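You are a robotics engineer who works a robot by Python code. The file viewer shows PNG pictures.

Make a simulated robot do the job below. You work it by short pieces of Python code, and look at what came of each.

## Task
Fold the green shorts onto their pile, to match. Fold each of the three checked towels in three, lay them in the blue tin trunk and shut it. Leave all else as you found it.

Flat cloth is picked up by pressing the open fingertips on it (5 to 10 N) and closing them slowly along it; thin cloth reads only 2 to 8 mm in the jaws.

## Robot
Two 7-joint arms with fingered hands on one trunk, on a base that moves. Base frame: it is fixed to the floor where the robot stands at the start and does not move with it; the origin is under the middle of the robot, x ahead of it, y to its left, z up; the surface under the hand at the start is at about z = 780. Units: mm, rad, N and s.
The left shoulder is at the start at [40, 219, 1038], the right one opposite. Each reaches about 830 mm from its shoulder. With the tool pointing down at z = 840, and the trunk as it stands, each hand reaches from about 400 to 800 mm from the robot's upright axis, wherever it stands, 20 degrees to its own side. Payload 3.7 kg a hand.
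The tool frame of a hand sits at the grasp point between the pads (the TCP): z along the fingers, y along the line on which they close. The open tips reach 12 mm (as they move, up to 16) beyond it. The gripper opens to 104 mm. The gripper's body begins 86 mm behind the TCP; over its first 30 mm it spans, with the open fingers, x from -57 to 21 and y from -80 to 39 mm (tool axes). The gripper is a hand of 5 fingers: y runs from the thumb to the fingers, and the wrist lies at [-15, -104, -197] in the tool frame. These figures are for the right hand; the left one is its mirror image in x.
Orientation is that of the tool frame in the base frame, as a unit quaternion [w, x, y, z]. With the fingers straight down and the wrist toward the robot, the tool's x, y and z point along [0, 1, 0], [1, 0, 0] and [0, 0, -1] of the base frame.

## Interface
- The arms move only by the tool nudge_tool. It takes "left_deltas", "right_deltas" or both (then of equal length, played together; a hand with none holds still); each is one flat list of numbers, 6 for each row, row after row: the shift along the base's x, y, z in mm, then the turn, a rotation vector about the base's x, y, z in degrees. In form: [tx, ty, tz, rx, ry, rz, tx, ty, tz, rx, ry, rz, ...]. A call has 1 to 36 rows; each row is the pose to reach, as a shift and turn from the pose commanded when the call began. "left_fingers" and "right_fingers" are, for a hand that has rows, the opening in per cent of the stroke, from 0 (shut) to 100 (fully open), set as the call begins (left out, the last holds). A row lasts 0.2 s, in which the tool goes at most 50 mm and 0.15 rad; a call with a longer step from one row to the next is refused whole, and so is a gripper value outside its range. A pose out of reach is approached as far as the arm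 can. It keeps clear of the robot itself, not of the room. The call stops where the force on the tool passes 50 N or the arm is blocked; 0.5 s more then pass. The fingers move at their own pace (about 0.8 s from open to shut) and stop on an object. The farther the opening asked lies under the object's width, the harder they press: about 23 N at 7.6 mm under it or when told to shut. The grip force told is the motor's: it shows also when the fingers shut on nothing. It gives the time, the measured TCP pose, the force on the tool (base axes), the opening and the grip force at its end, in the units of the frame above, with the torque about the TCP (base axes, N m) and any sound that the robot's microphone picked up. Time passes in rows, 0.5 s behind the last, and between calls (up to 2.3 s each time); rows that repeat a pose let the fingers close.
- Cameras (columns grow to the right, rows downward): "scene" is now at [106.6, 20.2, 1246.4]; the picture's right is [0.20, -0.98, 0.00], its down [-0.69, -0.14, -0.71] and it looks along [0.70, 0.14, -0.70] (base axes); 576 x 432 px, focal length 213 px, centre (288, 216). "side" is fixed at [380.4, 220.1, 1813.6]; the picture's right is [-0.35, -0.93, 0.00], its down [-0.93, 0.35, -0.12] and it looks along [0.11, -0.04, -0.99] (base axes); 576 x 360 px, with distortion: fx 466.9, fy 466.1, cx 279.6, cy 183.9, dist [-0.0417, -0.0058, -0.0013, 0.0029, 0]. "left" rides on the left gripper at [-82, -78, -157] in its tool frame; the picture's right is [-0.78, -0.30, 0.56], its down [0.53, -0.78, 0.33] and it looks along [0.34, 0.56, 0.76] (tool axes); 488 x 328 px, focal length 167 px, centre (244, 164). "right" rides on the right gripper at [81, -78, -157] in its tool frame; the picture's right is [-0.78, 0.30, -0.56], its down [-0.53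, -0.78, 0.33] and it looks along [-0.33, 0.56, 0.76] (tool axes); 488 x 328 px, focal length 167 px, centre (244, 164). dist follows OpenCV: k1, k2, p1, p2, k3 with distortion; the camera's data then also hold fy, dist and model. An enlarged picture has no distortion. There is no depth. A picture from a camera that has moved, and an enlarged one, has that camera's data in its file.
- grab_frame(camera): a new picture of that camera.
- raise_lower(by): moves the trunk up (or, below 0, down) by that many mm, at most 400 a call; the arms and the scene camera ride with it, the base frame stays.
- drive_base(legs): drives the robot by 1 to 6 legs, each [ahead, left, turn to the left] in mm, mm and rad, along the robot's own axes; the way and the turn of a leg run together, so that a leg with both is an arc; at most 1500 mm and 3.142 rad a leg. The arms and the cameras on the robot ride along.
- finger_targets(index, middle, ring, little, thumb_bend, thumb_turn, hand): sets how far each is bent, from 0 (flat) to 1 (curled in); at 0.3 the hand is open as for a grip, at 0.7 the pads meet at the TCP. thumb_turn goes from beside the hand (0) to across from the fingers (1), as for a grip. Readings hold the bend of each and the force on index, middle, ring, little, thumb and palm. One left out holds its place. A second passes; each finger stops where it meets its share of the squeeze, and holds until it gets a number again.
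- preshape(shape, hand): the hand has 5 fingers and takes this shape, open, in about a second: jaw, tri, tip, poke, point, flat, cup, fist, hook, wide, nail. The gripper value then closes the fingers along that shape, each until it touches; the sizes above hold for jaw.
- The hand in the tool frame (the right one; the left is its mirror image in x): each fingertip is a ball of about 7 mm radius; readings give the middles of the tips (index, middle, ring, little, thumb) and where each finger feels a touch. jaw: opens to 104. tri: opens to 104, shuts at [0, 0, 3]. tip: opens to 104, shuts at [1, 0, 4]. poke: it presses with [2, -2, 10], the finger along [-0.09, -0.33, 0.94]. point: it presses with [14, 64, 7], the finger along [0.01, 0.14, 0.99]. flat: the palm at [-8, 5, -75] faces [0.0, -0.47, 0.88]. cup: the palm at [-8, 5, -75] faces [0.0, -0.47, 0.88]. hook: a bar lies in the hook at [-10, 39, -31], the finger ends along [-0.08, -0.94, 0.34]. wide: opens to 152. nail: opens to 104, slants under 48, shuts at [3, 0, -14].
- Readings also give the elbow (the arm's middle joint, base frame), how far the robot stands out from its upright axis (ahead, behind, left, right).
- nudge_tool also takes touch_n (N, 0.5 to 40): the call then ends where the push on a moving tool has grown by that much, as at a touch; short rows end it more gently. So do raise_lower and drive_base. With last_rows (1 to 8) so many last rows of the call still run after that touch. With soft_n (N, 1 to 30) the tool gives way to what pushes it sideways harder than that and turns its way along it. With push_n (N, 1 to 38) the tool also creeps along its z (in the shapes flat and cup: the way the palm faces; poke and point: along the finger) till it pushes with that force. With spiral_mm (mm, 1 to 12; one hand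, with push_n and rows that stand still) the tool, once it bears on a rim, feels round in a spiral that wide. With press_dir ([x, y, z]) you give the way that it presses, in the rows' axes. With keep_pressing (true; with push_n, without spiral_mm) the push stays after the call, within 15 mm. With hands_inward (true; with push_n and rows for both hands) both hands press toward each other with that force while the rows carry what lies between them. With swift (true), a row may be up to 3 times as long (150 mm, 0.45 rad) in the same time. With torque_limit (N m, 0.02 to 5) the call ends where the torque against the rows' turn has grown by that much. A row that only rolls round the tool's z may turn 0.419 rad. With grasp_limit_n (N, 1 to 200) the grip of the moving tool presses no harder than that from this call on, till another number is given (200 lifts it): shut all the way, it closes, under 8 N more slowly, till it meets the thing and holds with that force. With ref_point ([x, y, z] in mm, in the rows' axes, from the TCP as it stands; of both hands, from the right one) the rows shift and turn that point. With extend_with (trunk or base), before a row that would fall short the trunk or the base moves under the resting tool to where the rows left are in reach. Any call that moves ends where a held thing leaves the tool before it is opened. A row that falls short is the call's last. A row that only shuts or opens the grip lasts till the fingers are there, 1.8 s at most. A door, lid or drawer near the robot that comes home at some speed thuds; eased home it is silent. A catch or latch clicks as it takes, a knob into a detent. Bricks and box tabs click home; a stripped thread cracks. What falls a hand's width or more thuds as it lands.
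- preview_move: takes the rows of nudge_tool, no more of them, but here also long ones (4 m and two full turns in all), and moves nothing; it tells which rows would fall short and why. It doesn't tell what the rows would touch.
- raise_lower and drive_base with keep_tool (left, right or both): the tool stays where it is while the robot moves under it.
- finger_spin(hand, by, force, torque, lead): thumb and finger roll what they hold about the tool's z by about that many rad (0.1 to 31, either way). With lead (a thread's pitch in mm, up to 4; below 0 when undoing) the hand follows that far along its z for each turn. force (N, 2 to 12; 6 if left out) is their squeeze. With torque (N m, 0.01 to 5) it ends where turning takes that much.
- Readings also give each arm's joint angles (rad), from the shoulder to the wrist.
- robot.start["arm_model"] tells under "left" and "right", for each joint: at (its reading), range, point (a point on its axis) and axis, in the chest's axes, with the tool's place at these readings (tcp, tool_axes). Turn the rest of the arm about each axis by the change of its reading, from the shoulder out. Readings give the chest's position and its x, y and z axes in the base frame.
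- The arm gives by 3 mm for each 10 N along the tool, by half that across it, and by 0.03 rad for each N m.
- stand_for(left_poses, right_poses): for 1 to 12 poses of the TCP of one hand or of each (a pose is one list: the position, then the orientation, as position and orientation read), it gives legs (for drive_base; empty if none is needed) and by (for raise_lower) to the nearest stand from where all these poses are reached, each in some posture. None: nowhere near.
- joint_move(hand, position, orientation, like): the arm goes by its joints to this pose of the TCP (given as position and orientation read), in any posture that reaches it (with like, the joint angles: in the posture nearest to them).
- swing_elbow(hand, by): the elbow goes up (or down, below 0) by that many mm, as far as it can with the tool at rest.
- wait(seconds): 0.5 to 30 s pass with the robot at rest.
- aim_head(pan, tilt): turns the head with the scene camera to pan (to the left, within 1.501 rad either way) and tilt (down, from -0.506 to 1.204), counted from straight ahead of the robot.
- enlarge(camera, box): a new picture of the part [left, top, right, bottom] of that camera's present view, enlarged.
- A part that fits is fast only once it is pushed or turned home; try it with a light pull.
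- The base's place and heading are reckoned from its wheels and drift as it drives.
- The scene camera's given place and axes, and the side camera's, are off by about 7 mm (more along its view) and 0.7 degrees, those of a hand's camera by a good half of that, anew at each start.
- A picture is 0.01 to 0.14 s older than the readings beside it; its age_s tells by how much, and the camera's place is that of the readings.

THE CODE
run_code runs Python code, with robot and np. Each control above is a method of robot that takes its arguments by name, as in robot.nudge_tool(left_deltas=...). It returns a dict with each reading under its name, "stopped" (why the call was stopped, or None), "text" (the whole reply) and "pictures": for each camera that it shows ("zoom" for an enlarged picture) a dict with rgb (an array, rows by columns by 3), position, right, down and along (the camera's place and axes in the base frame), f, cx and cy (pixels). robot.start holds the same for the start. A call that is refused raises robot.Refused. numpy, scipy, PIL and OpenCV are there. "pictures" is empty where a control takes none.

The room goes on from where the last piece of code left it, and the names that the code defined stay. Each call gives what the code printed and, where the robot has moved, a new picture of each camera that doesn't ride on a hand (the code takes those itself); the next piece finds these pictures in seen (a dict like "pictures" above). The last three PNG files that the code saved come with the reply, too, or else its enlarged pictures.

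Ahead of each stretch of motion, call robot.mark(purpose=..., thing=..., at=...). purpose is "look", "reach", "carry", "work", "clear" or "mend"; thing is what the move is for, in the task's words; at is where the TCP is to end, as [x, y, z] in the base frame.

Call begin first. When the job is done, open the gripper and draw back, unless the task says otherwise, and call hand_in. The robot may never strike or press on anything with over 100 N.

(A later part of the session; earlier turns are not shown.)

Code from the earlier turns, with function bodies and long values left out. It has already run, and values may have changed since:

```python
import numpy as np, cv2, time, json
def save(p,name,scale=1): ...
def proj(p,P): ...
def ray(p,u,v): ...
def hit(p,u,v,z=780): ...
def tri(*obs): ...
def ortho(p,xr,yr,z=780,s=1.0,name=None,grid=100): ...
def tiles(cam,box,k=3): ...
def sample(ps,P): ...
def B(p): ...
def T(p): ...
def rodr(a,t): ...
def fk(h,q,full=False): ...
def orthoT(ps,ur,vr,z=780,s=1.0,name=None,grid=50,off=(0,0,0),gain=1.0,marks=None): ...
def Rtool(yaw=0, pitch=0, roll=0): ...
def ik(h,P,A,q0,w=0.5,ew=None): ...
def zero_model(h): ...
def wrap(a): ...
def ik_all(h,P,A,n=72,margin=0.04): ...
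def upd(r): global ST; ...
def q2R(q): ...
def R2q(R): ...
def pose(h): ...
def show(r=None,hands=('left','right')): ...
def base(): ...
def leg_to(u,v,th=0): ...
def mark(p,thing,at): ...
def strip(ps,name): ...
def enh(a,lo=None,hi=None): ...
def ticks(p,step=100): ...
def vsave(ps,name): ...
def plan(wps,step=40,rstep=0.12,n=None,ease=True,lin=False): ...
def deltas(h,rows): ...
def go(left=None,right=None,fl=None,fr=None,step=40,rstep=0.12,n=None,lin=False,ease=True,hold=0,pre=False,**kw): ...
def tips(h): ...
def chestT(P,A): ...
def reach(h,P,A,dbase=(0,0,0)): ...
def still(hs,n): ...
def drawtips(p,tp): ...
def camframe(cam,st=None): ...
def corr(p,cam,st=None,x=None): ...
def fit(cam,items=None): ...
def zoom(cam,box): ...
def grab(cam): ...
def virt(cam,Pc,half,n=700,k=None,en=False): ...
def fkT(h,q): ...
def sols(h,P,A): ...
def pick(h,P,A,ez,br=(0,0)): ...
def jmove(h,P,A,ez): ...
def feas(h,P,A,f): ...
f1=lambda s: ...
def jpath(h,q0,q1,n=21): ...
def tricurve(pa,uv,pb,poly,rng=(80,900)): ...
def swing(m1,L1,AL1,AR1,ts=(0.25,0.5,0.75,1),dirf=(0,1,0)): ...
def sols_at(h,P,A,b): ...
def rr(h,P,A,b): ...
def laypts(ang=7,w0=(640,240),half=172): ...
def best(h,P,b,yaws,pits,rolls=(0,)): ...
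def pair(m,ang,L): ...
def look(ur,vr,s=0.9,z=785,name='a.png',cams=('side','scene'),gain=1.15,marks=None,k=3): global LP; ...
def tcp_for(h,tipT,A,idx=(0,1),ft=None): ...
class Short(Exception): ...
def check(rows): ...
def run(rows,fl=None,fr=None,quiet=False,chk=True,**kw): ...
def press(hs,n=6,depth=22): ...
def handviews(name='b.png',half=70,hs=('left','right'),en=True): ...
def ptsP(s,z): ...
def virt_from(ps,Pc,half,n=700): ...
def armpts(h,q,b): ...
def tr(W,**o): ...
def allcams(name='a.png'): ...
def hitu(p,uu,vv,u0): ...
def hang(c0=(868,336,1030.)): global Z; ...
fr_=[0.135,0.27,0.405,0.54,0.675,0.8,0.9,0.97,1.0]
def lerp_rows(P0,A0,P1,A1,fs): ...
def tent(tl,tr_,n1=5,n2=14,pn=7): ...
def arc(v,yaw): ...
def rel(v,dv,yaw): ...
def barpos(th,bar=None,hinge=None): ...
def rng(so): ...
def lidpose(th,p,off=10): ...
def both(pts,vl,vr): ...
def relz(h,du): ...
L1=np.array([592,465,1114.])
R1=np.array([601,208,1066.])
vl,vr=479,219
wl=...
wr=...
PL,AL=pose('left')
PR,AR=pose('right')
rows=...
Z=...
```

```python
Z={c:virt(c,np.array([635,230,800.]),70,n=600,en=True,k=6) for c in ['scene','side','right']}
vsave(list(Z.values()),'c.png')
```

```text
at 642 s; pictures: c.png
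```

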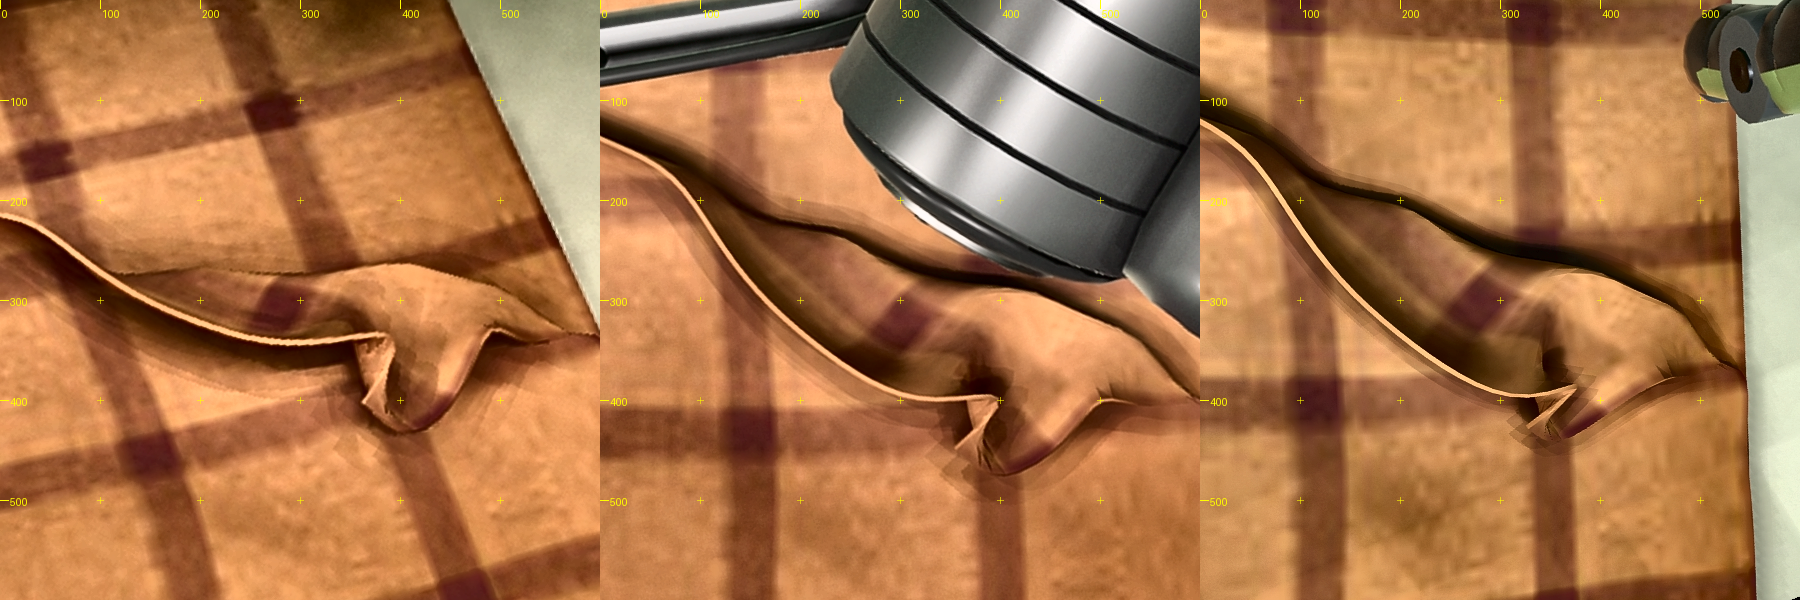

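```python
PA=pose('right')[0]
poly=[(0,120),(45,150),(100,230),(160,305),(230,360),(300,392),(340,394),(375,387)]
for uv in [(60,240),(130,292),(200,325),(280,341),(350,338),(385,335)]: print(tricurve(Z['scene'],uv,Z['right'],poly,rng=(400,900)))
print('tip');tr(Z,scene=(363,405),right=(328,428));tr(Z,scene=(415,431),right=(365,437))
print('surf');tr(Z,scene=(148,455),right=(117,405));tr(Z,scene=(270,110),right=(330,25));tr(Z,scene=(285,300),right=(283,303))
```

```text
(array([657.5, 281.5, 812. ]), np.float64(0.5))
(array([641.2, 268.8, 808.5]), np.float64(0.7))
(array([627.8, 255.6, 808.6]), np.float64(0.5))
(array([617.9, 239.3, 809.8]), np.float64(0.7))
(array([613.9, 223.9, 810.7]), np.float64(0.2))
(array([614.8, 215.4, 807.6]), np.float64(0.0))
tip
[605. 223. 797.] [0.4, 0.4] from hand 117.0
[601. 211. 788.] [0.6, 0.6] from hand 125.0
surf
[610. 272. 787.] [0.7, 0.7] from hand 135.0
[703. 220. 789.] [0.1, 0.1] from hand 80.0
[634. 234. 802.] [0.4, 0.4] from hand 95.0
at 642 s; pictures: none, as the robot has not moved
```

```python
mark('work','turned-back corner of the orange towel',(735,160,825))
Ah=Rtool(-28,20,0);th_=np.array([0,-41,3.])
def tw(p): return (np.array(p,float)-Ah@th_,Ah)
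go(right=[((660,215,862),Rtool(-12,8,0)),tw((588,260,822)),tw((595,255,796.5))],fr=65,step=30,quiet=True)
print(tips('right').round())
go(right=[tw((640,224,798)),tw((678,197,804)),tw((706,178,812)),tw((722,170,850))],step=16)
look((440,900),(100,600),s=1.5,name='c.png')
Z={c:virt(c,np.array([660,210,795.]),80,n=600,en=True,k=6) for c in ['scene','side','right']}
vsave(list(Z.values()),'b.png')
```

```text
[[664. 225. 823.]
 [656. 210. 823.]
 [648. 196. 826.]
 [638. 184. 839.]
 [593. 256. 795.]]
right T [756.3 151.8 868.8] z [ 0.3  -0.16 -0.94] y [ 0.83 -0.44  0.34] F [-0.  -0.1  0. ] w 67.0 gf 0.1 ff [0.1, 0.0, 0.0, 0.0, 0.0, 0.0] el [ 439.  -24. 1058.] q [ 1.25  0.54 -1.53  1.6   0.29 -1.49  1.66]
at 647 s; pictures: scene, side, c.png, b.png
```

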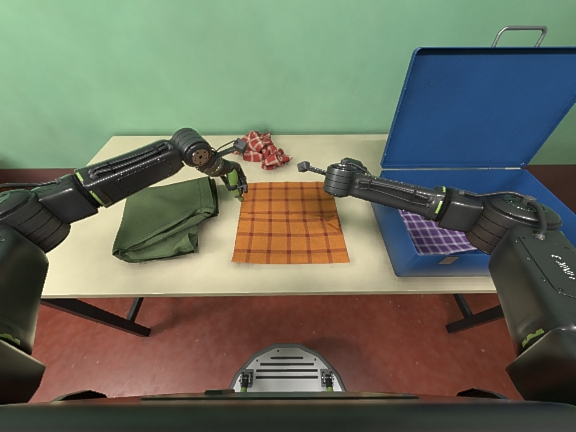

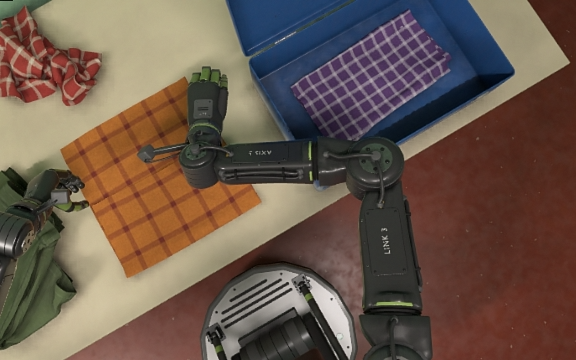

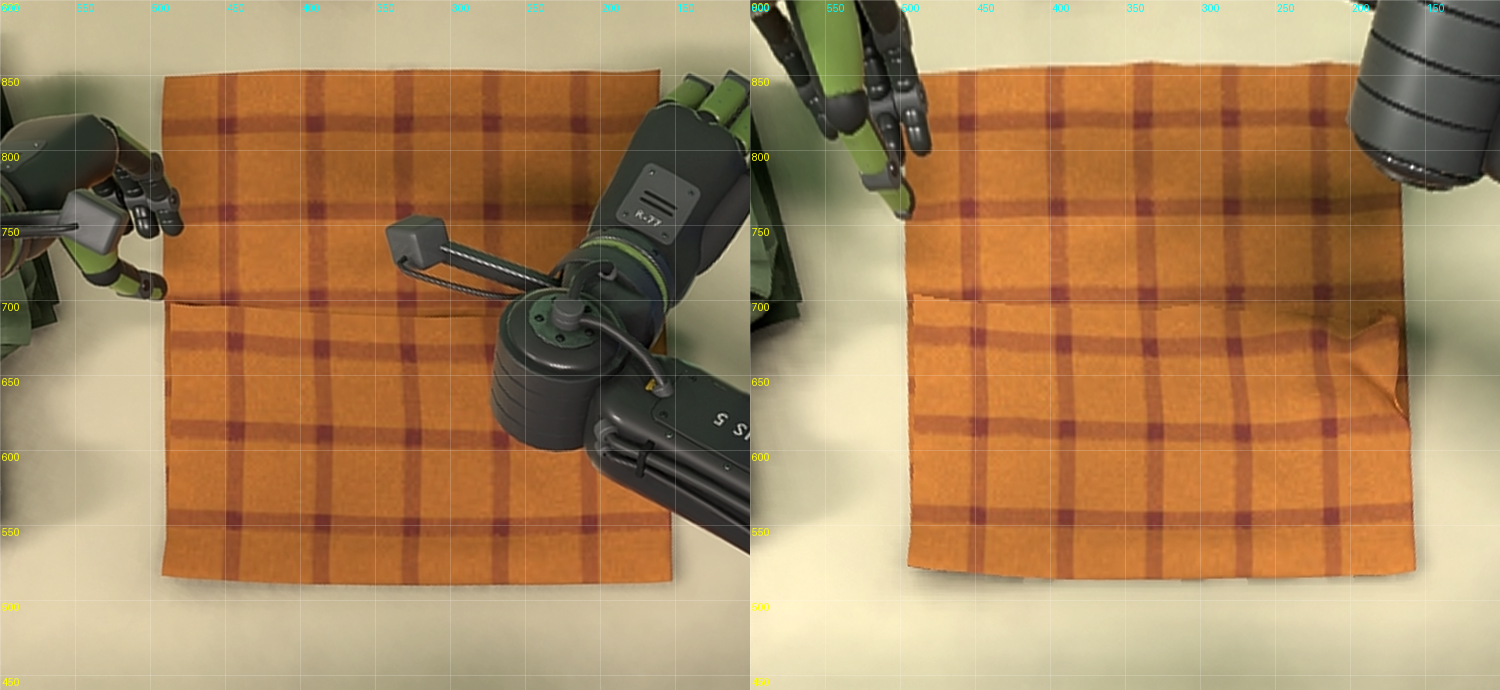

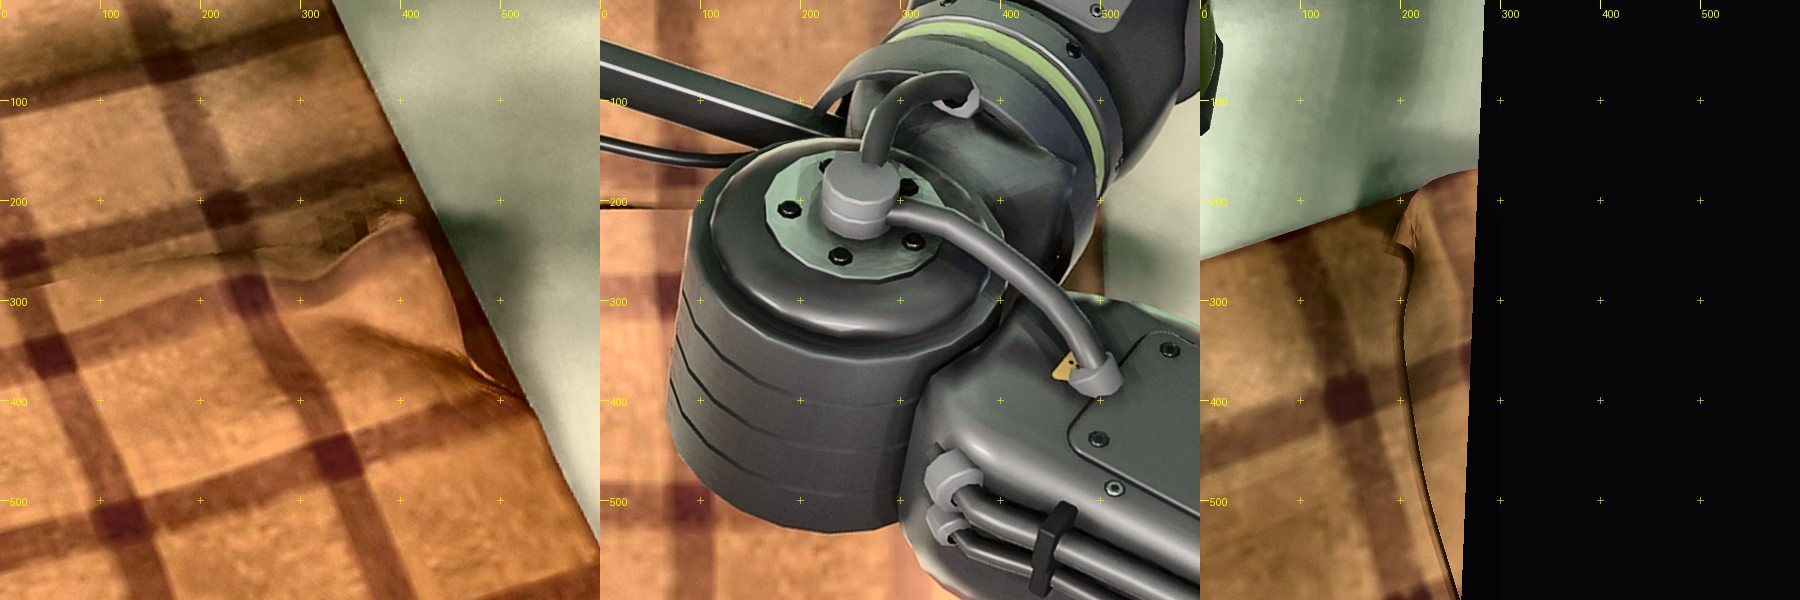

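```python
mark('reach','far hem of the orange towel',(819,195,793))
ALp=Rtool(1,1,0);ARp=Rtool(1,1,0)
go(left=[((790,472,850),Rtool(0,0,-3)),((814,471,812),ALp)],right=[((805,188,850),Rtool(-5,4,0)),((819,195,812),ARp)],fl=47,fr=47,step=30,quiet=True)
print(tips('left').round(),tips('right').round())
look((760,900),(130,540),s=2,name='c.png',cams=('left','right'),z=784)
```

```text
[[846. 464. 809.]
 [846. 482. 809.]
 [846. 498. 813.]
 [847. 512. 825.]
 [782. 469. 809.]] [[849. 202. 806.]
 [850. 185. 806.]
 [850. 168. 810.]
 [854. 153. 822.]
 [786. 194. 807.]]
at 649 s; pictures: scene, side, c.png
```

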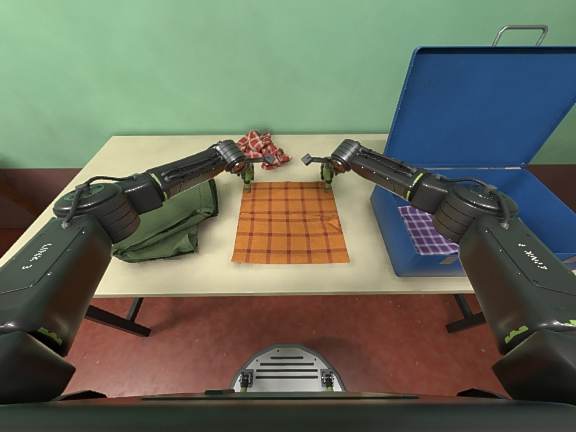

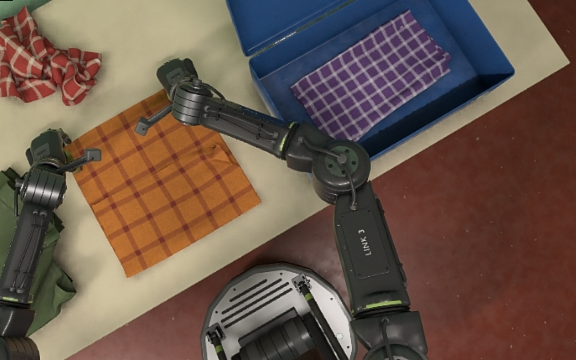

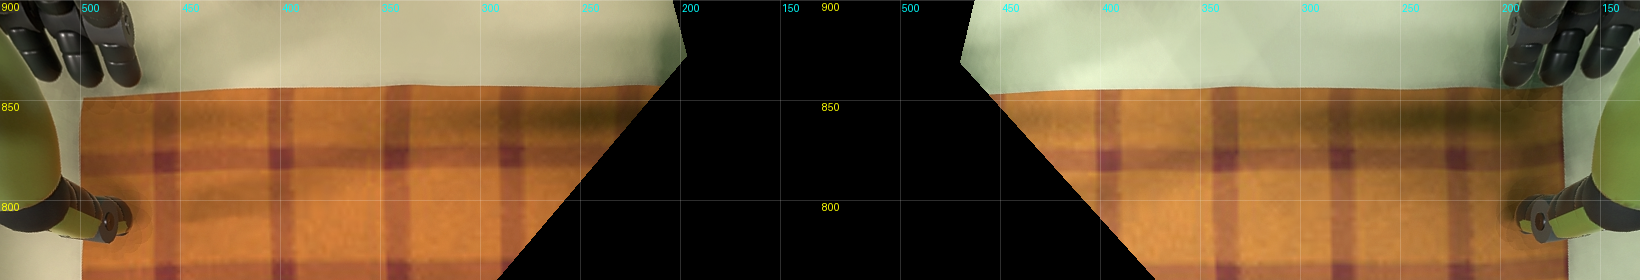

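```python
tent((np.array([812,471,803.]),ALp),(np.array([817,196,803.]),ARp),n1=5,n2=13,pn=8)
handviews(name='b.png',half=60)
mark('work','orange towel',(790,197,865))
go(left=[((785,469,866),ALp)],right=[((790,198,866),ARp)],step=22)
look((460,900),(120,560),s=1.6,name='c.png')
```

```text
{'left': array([811.8, 471.3, 792.6]), 'right': array([817.9, 195.3, 792.7])}
left T [812.8 470.  791.2] z [ 0.02  0.   -1.  ] y [1.   0.02 0.02] F [-0.9 -0.4  7. ] w 0.9 gf 22.8 ff [0.0, 0.0, 0.0, 0.1, 0.1, 0.1] el [ 461.  643. 1050.] q [ 1.25  0.34 -1.51  0.99  0.81 -0.88  0.91]
right T [818.6 196.7 790.8] z [ 0.02  0.   -1.  ] y [1.   0.02 0.02] F [0.8 0.6 6.7] w 0.3 gf 22.9 ff [0.0, 0.1, 0.0, 0.0, 0.0, 0.0] el [ 465.   30. 1048.] q [ 1.24  0.35 -1.49  0.95  0.86 -0.85  0.83]
left T [783.2 471.1 862.7] z [ 0.02  0.   -1.  ] y [1.   0.02 0.02] F [ 0.  -0.4 -0.2] w 0.0 gf 23.1 ff [0.0, 0.1, 0.1, 0.1, 0.0, 0.0] el [ 458.  681. 1081.] q [ 1.33  0.47 -1.46  1.29  0.83 -1.09  0.98]
right T [789.8 197.9 863.6] z [ 0.02  0.   -1.  ] y [1.   0.02 0.02] F [-0.3 -0.5  0.2] w 0.3 gf 23.1 ff [0.0, 0.1, 0.1, 0.0, 0.1, 0.1] el [ 459.  -10. 1082.] q [ 1.33  0.48 -1.44  1.27  0.85 -1.06  0.91]
at 656 s; pictures: scene, side, b.png, c.png
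```

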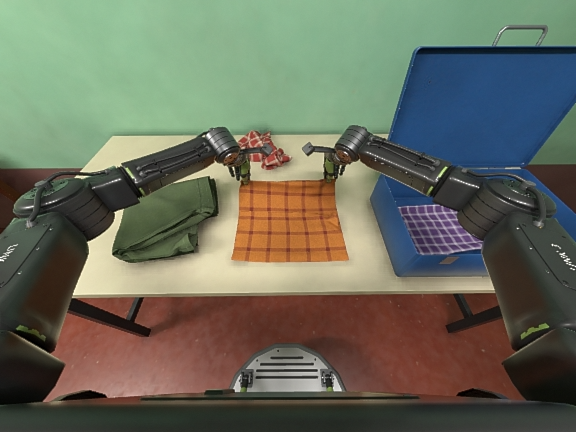

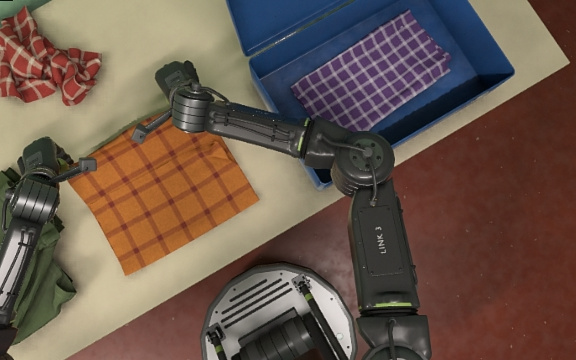

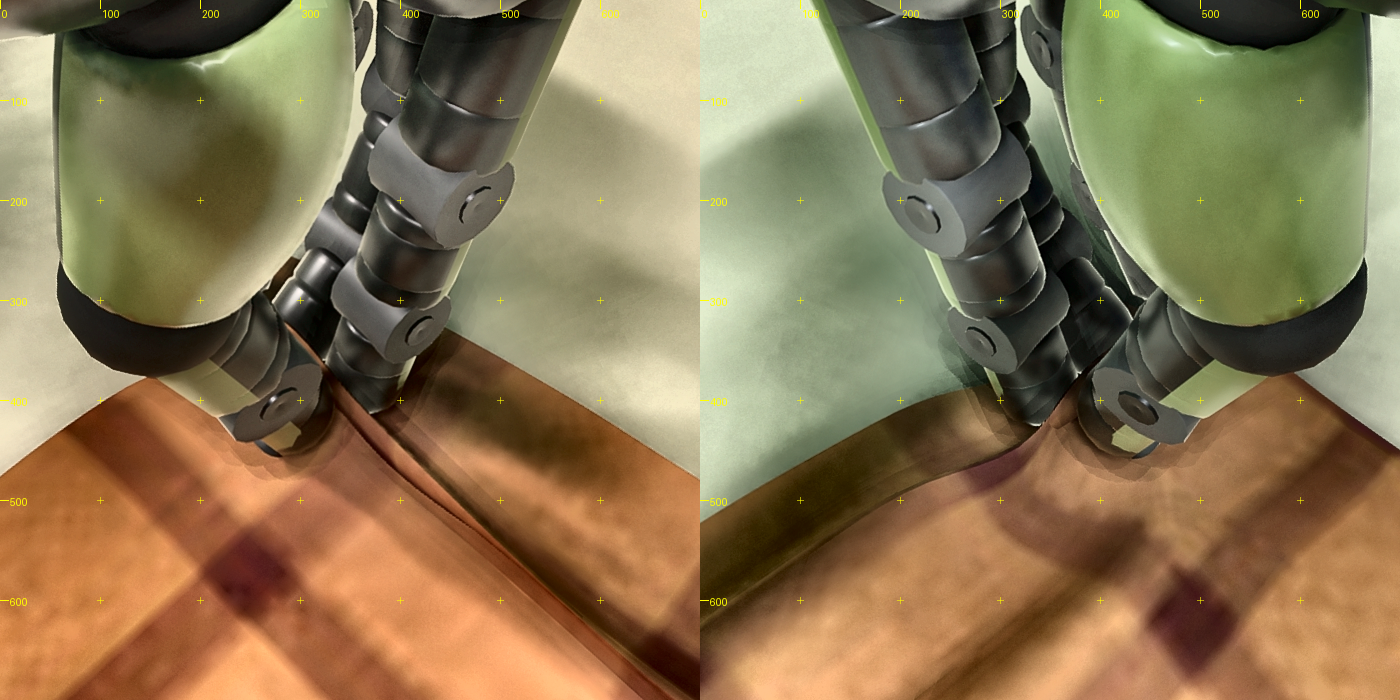

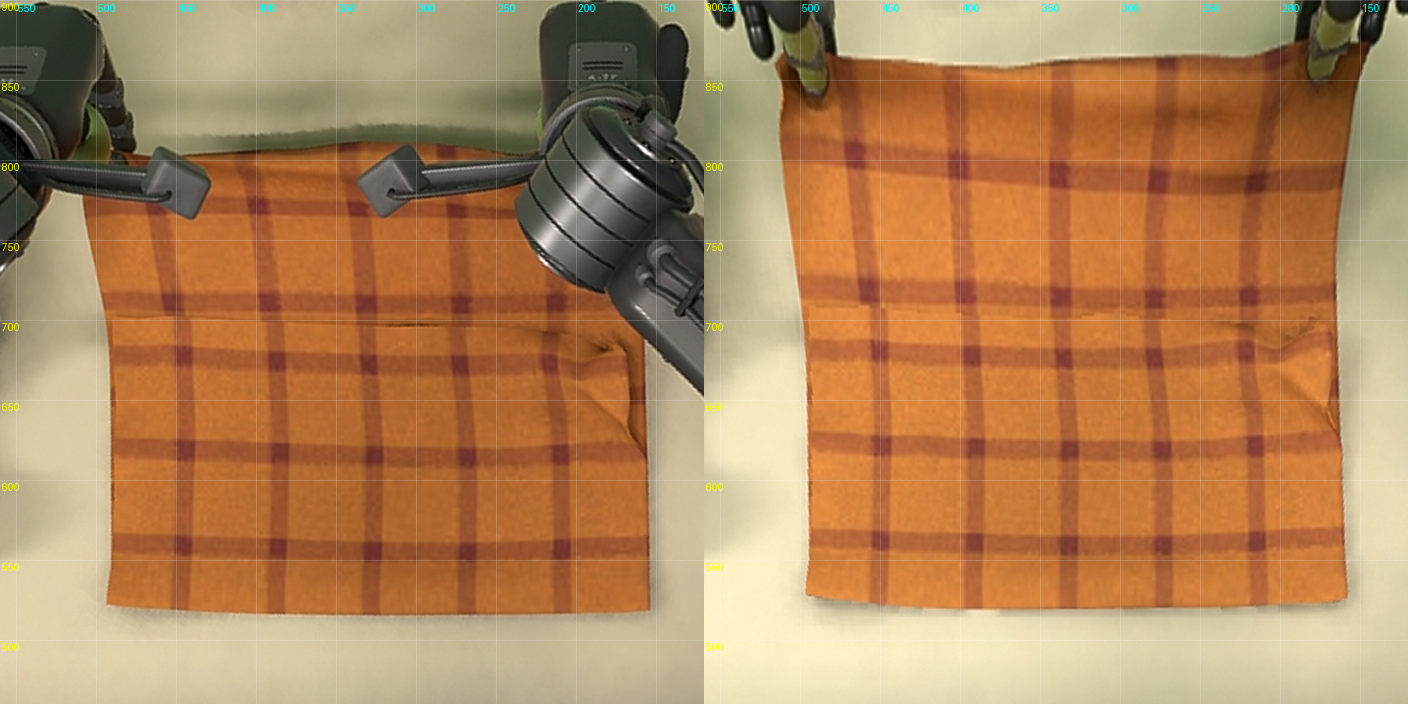

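```python
mark('work','orange towel',(630,196,815))
def arc(v,yaw): return [((745,v,878),Rtool(yaw,0,0)),((703,v,884),Rtool(yaw,2,0)),((662,v,866),Rtool(yaw,6,0)),((638,v,838),Rtool(yaw,11,0)),((630,v,815),Rtool(yaw,14,0))]
go(left=arc(469,0),right=arc(197,0),step=22)
look((460,760),(120,560),s=1.9,name='c.png')
Z={'left':virt('left',np.array([640,440,800.]),80,n=800,en=True),'right':virt('right',np.array([640,225,800.]),80,n=800,en=True)}
vsave(list(Z.values()),'b.png')
```

```text
left T [631.5 467.2 815.8] z [ 0.24  0.   -0.97] y [0.97 0.   0.24] F [ 0.5  0.3 -0.3] w 0.0 gf 23.0 ff [0.0, 0.0, 0.0, 0.1, 0.0, 0.0] el [ 395.  759. 1038.] q [ 1.1   0.75 -1.6   2.04  0.2  -1.29  1.54]
right T [628.9 199.8 812.8] z [ 0.24 -0.   -0.97] y [0.97 0.01 0.24] F [-0.3 -0.7  0.2] w 0.3 gf 23.4 ff [0.1, 0.0, 0.0, 0.0, 0.1, 0.0] el [ 385.  -91. 1035.] q [ 1.08  0.78 -1.58  2.05  0.19 -1.27  1.52]
at 660 s; pictures: scene, side, c.png, b.png
```

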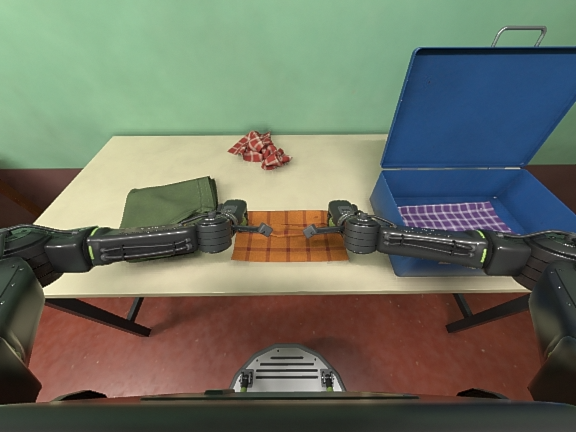

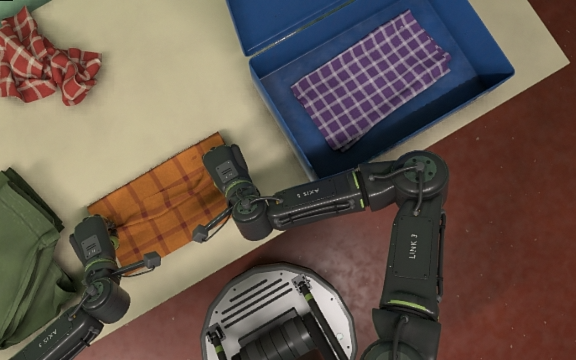

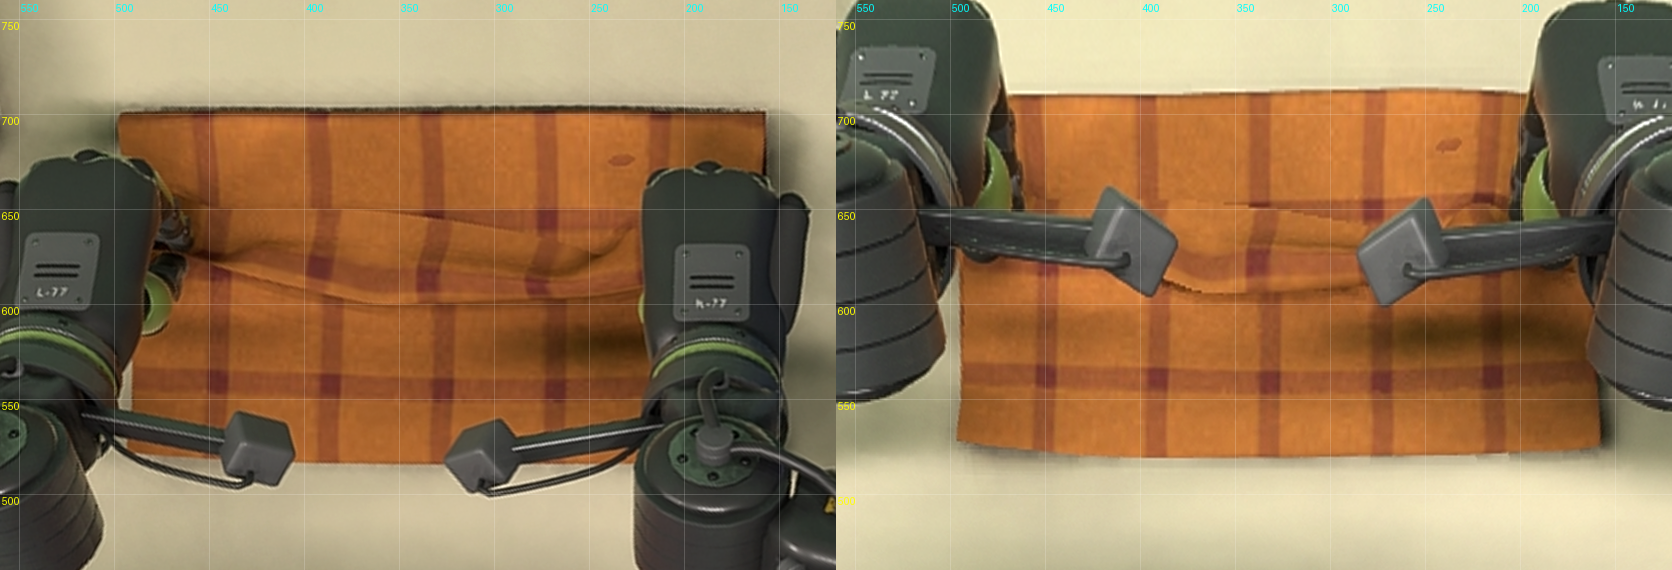

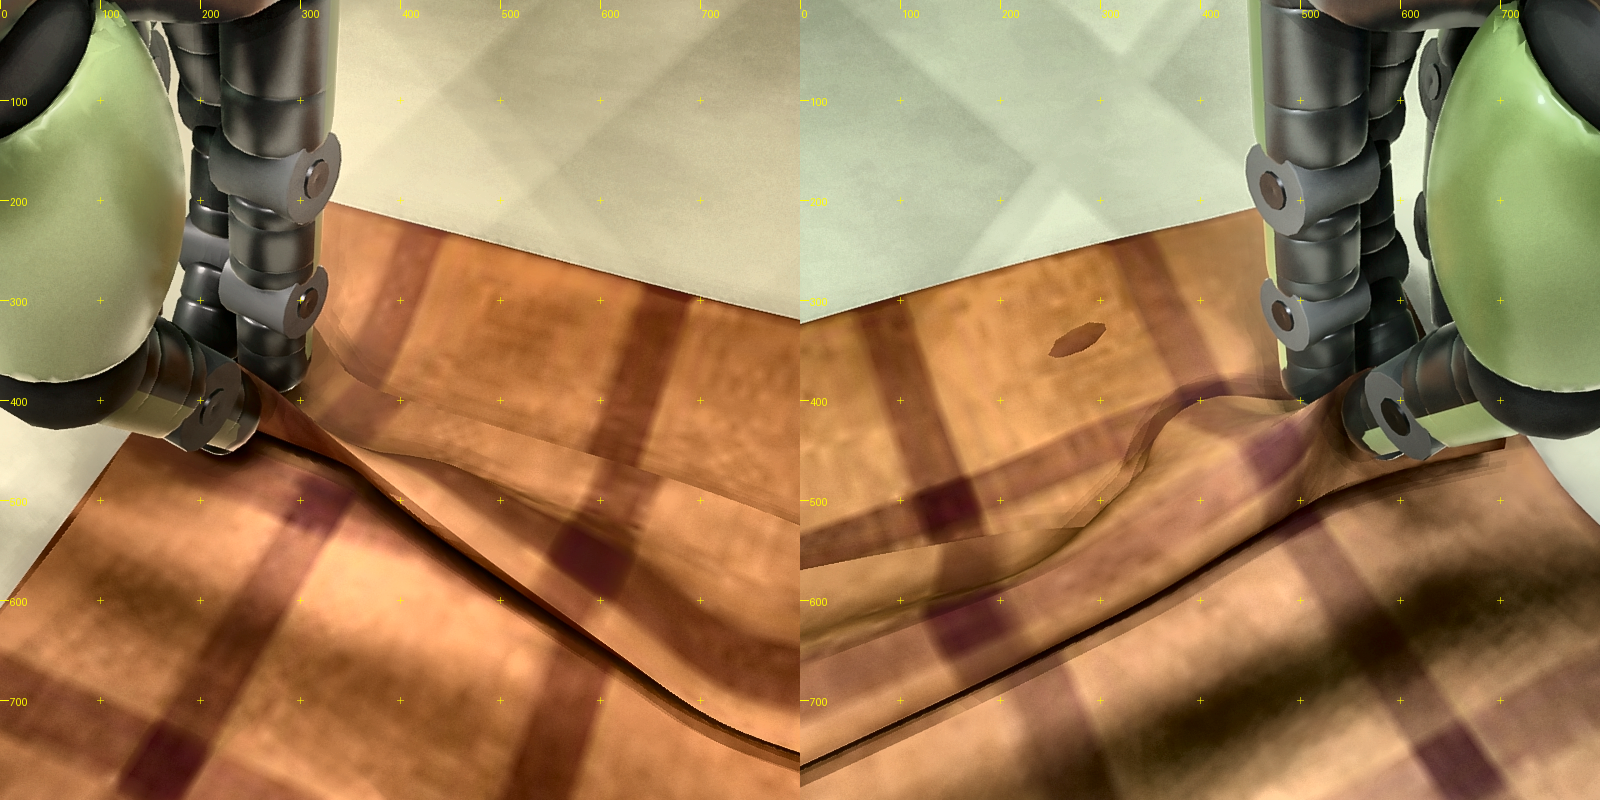

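```python
mark('clear','orange towel',(600,198,870))
def rel2(h):
    P,A=pose(h);v=P[1]
    return [(P+[-1,0,-2],A),(np.array([622,v,808.]),Rtool(0,8,0)),(np.array([604,v,806.]),Rtool(0,1,0)),(np.array([582,v,807.]),Rtool(0,-6,0)),(np.array([560,v,807.]),Rtool(0,-10,0)),(np.array([542,v,809.]),Rtool(0,-10,0)),(np.array([534,v,825.]),Rtool(0,-10,0)),(np.array([550,v,855.]),Rtool(0,-9,0)),(np.array([585,v,872.]),Rtool(0,-8,0)),(np.array([610,v,875.]),Rtool(0,-7,0))]
run({'left':rel2('left'),'right':rel2('right')},fl=22,fr=22)
look((460,760),(120,560),s=1.9,name='c.png')
look((460,760),(120,560),s=1.9,name='b.png',cams=('left','right'),z=790)
```

```text
left T [611.7 470.6 875.5] z [-0.12 -0.   -0.99] y [ 0.99  0.   -0.12] F [-0.2 -0.6  0.8] w 22.7 gf 0.1 ff [0.0, 0.0, 0.0, 0.1, 0.0, 0.0] el [ 413.  754. 1085.] q [ 1.31  0.74 -1.47  1.98  0.87 -1.41  1.27]
right T [610.5 197.5 875.3] z [-0.12 -0.   -0.99] y [ 0.99 -0.   -0.12] F [-0.2 -0.4 -0.2] w 19.7 gf 0.0 ff [0.1, 0.1, 0.0, 0.0, 0.0, 0.0] el [ 413.  -86. 1090.] q [ 1.31  0.76 -1.46  2.    0.87 -1.41  1.27]
at 662 s; pictures: scene, side, c.png, b.png
```

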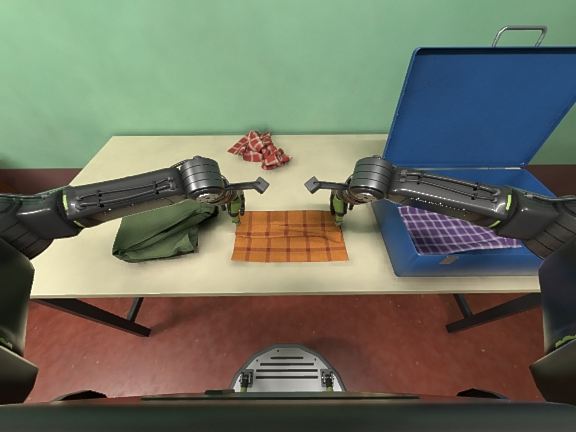

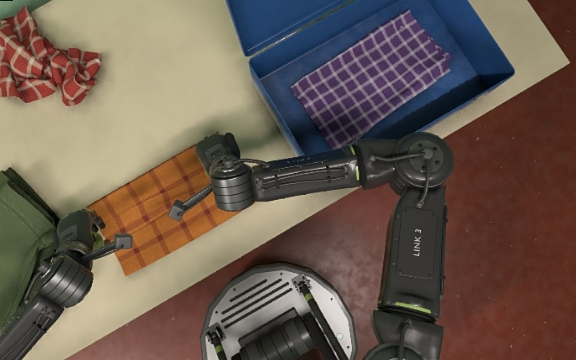

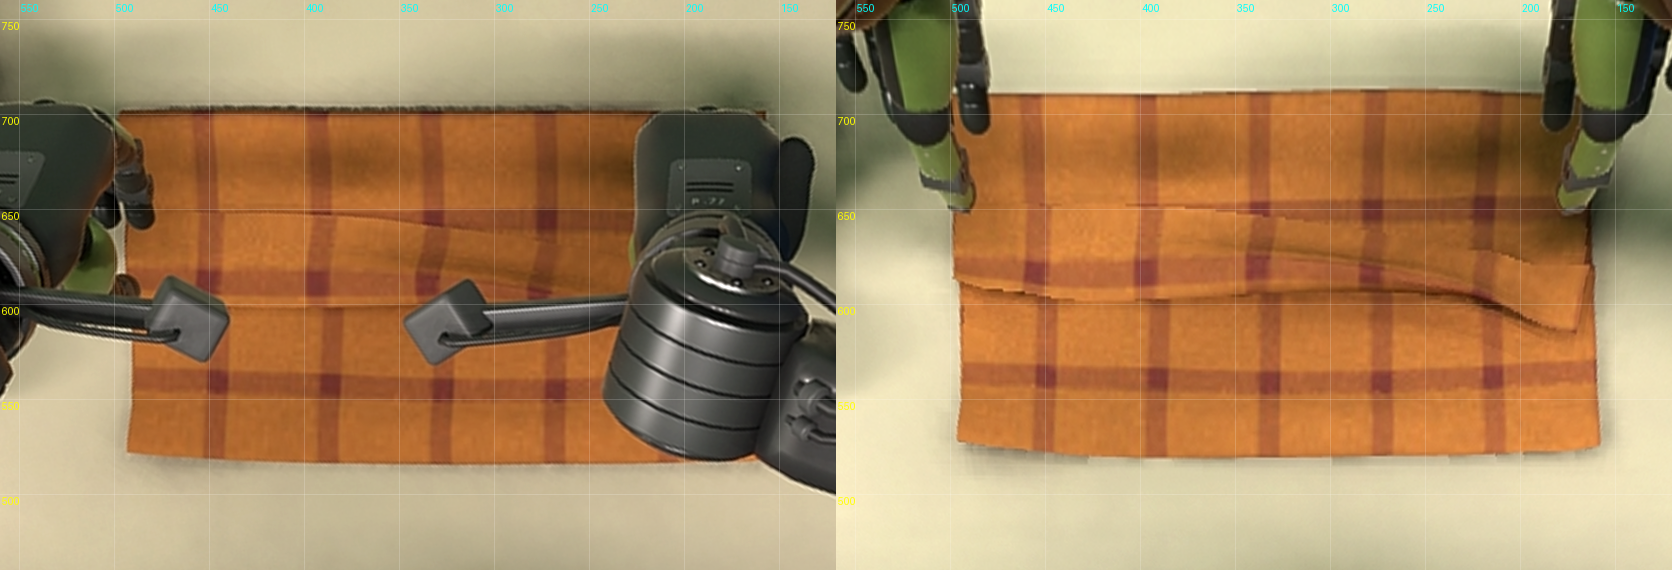

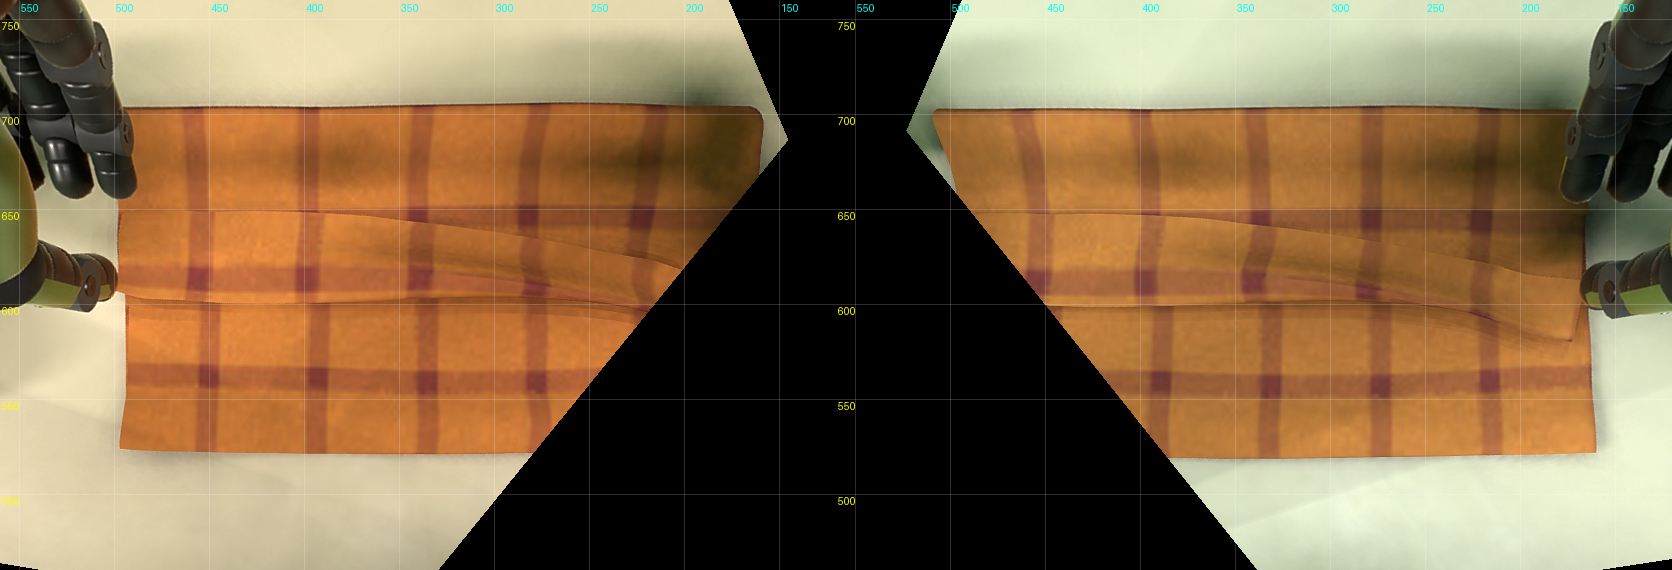

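```python
mark('reach','folded orange towel',(682,200,795))
Ap=Rtool(0,-3,0)
go(left=[((675,464,845),Rtool(0,-4,0)),((685,462,814),Ap)],right=[((672,200,845),Rtool(0,-4,0)),((682,202,814),Ap)],fl=40,fr=47,step=28,quiet=True)
print(tips('left').round(),tips('right').round())
tent((np.array([685,462,806.]),Ap),(np.array([682,202,806.]),Ap),n1=5,n2=12,pn=7)
handviews(name='b.png',half=60)
```

```text
[[710. 453. 807.]
 [711. 471. 807.]
 [712. 486. 811.]
 [713. 503. 823.]
 [653. 460. 811.]] [[714. 208. 811.]
 [714. 190. 810.]
 [714. 174. 815.]
 [717. 159. 827.]
 [650. 202. 815.]]
{'left': array([683.6, 462.8, 793.8]), 'right': array([680.7, 203.3, 793.8])}
left T [683.9 460.2 794.7] z [-0.05 -0.   -1.  ] y [ 1.   -0.01 -0.05] F [-2.   0.1  6.7] w 0.1 gf 23.1 ff [0.0, 0.0, 0.0, 0.0, 0.0, 0.1] el [ 429.  717. 1047.] q [ 1.19  0.59 -1.52  1.63  0.69 -1.16  1.21]
right T [681.6 203.4 794.2] z [-0.05  0.01 -1.  ] y [ 1.   -0.   -0.05] F [0.1 0.1 6.7] w 0.0 gf 23.5 ff [0.1, 0.0, 0.1, 0.1, 0.0, 0.1] el [ 425.  -52. 1044.] q [ 1.18  0.63 -1.52  1.65  0.69 -1.15  1.2 ]
at 669 s; pictures: scene, side, b.png
```

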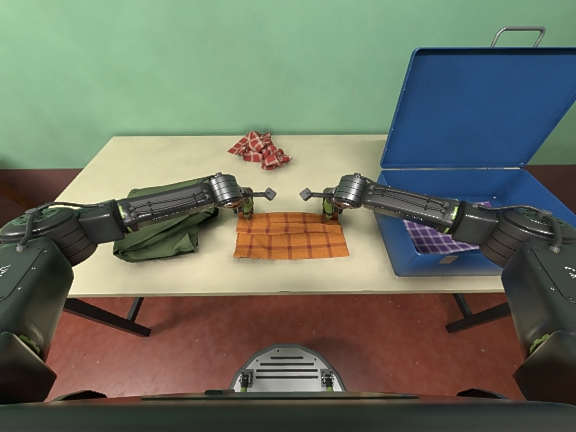

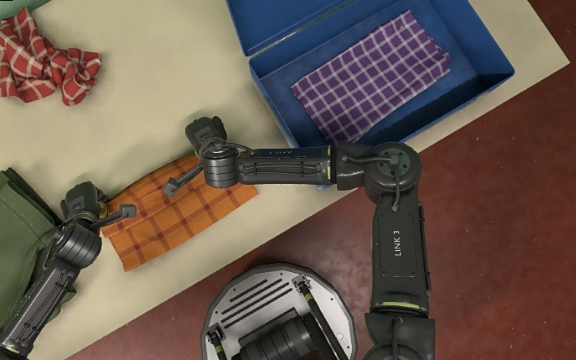

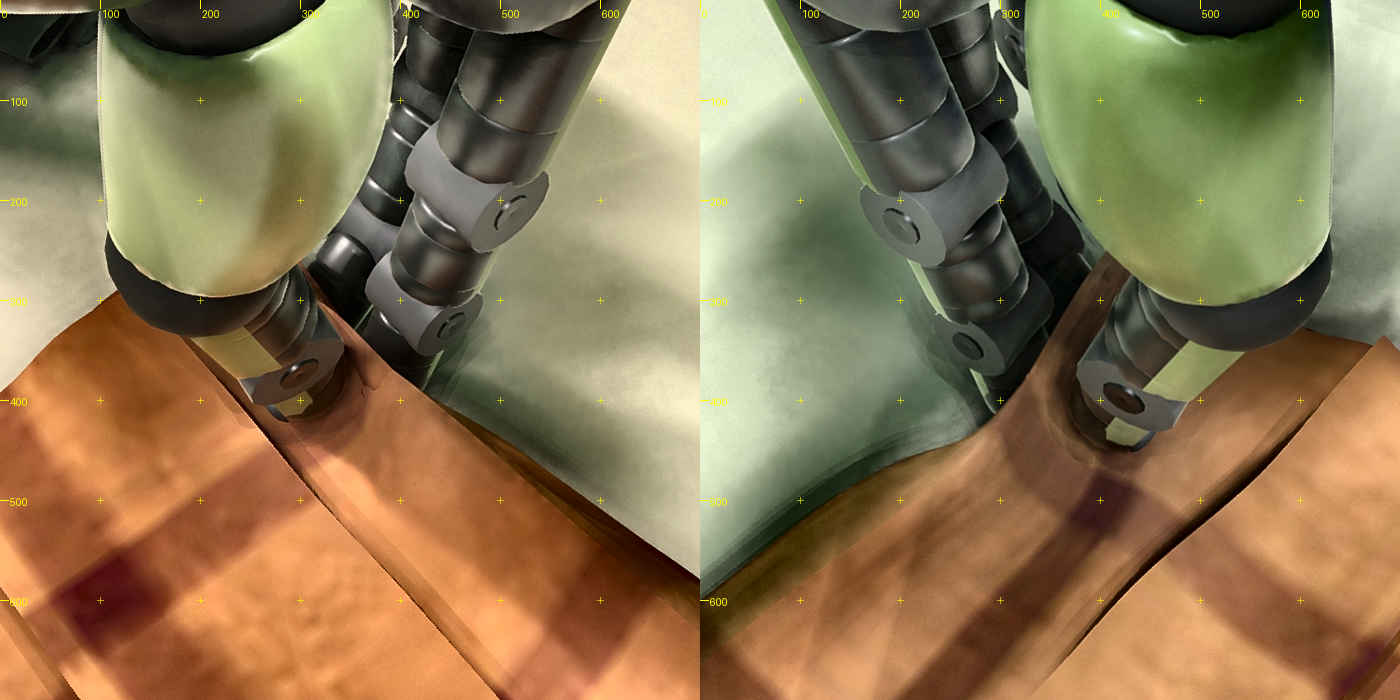

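```python
mark('carry','folded orange towel',(650,204,1135))
wl=[((672,459,860),Rtool(0,-2,0)),((650,459,1000),Rtool(0,6,0)),((655,459,1138),Rtool(0,18,0))]
wr=[((670,204,860),Rtool(0,-2,0)),((650,204,1000),Rtool(0,6,0)),((655,204,1138),Rtool(0,18,0))]
go(left=wl,right=wr,step=26)
Z={'scene':virt('scene',np.array([655,332,1040.]),200,n=800,k=2.5,en=True),'side':virt('side',np.array([655,332,1040.]),200,n=800,k=2.5,en=True)}
vsave(list(Z.values()),'c.png')
```

```text
left T [ 655.3  462.6 1135.2] z [ 0.31  0.   -0.95] y [0.95 0.   0.31] F [ 1.  -0.3 -0.6] w 0.1 gf 23.7 ff [0.0, 0.0, 0.1, 0.0, 0.1, 0.0] el [ 428.  746. 1187.] q [ 1.71  0.69 -1.23  2.02  0.92 -1.63  1.2 ]
right T [ 657.   202.9 1134.5] z [ 0.31 -0.   -0.95] y [0.95 0.   0.31] F [-0.4 -0.2 -0.6] w 0.0 gf 22.6 ff [0.1, 0.0, 0.1, 0.1, 0.0, 0.0] el [ 424.  -75. 1189.] q [ 1.7   0.72 -1.22  2.03  0.94 -1.62  1.18]
at 673 s; pictures: scene, side, c.png
```

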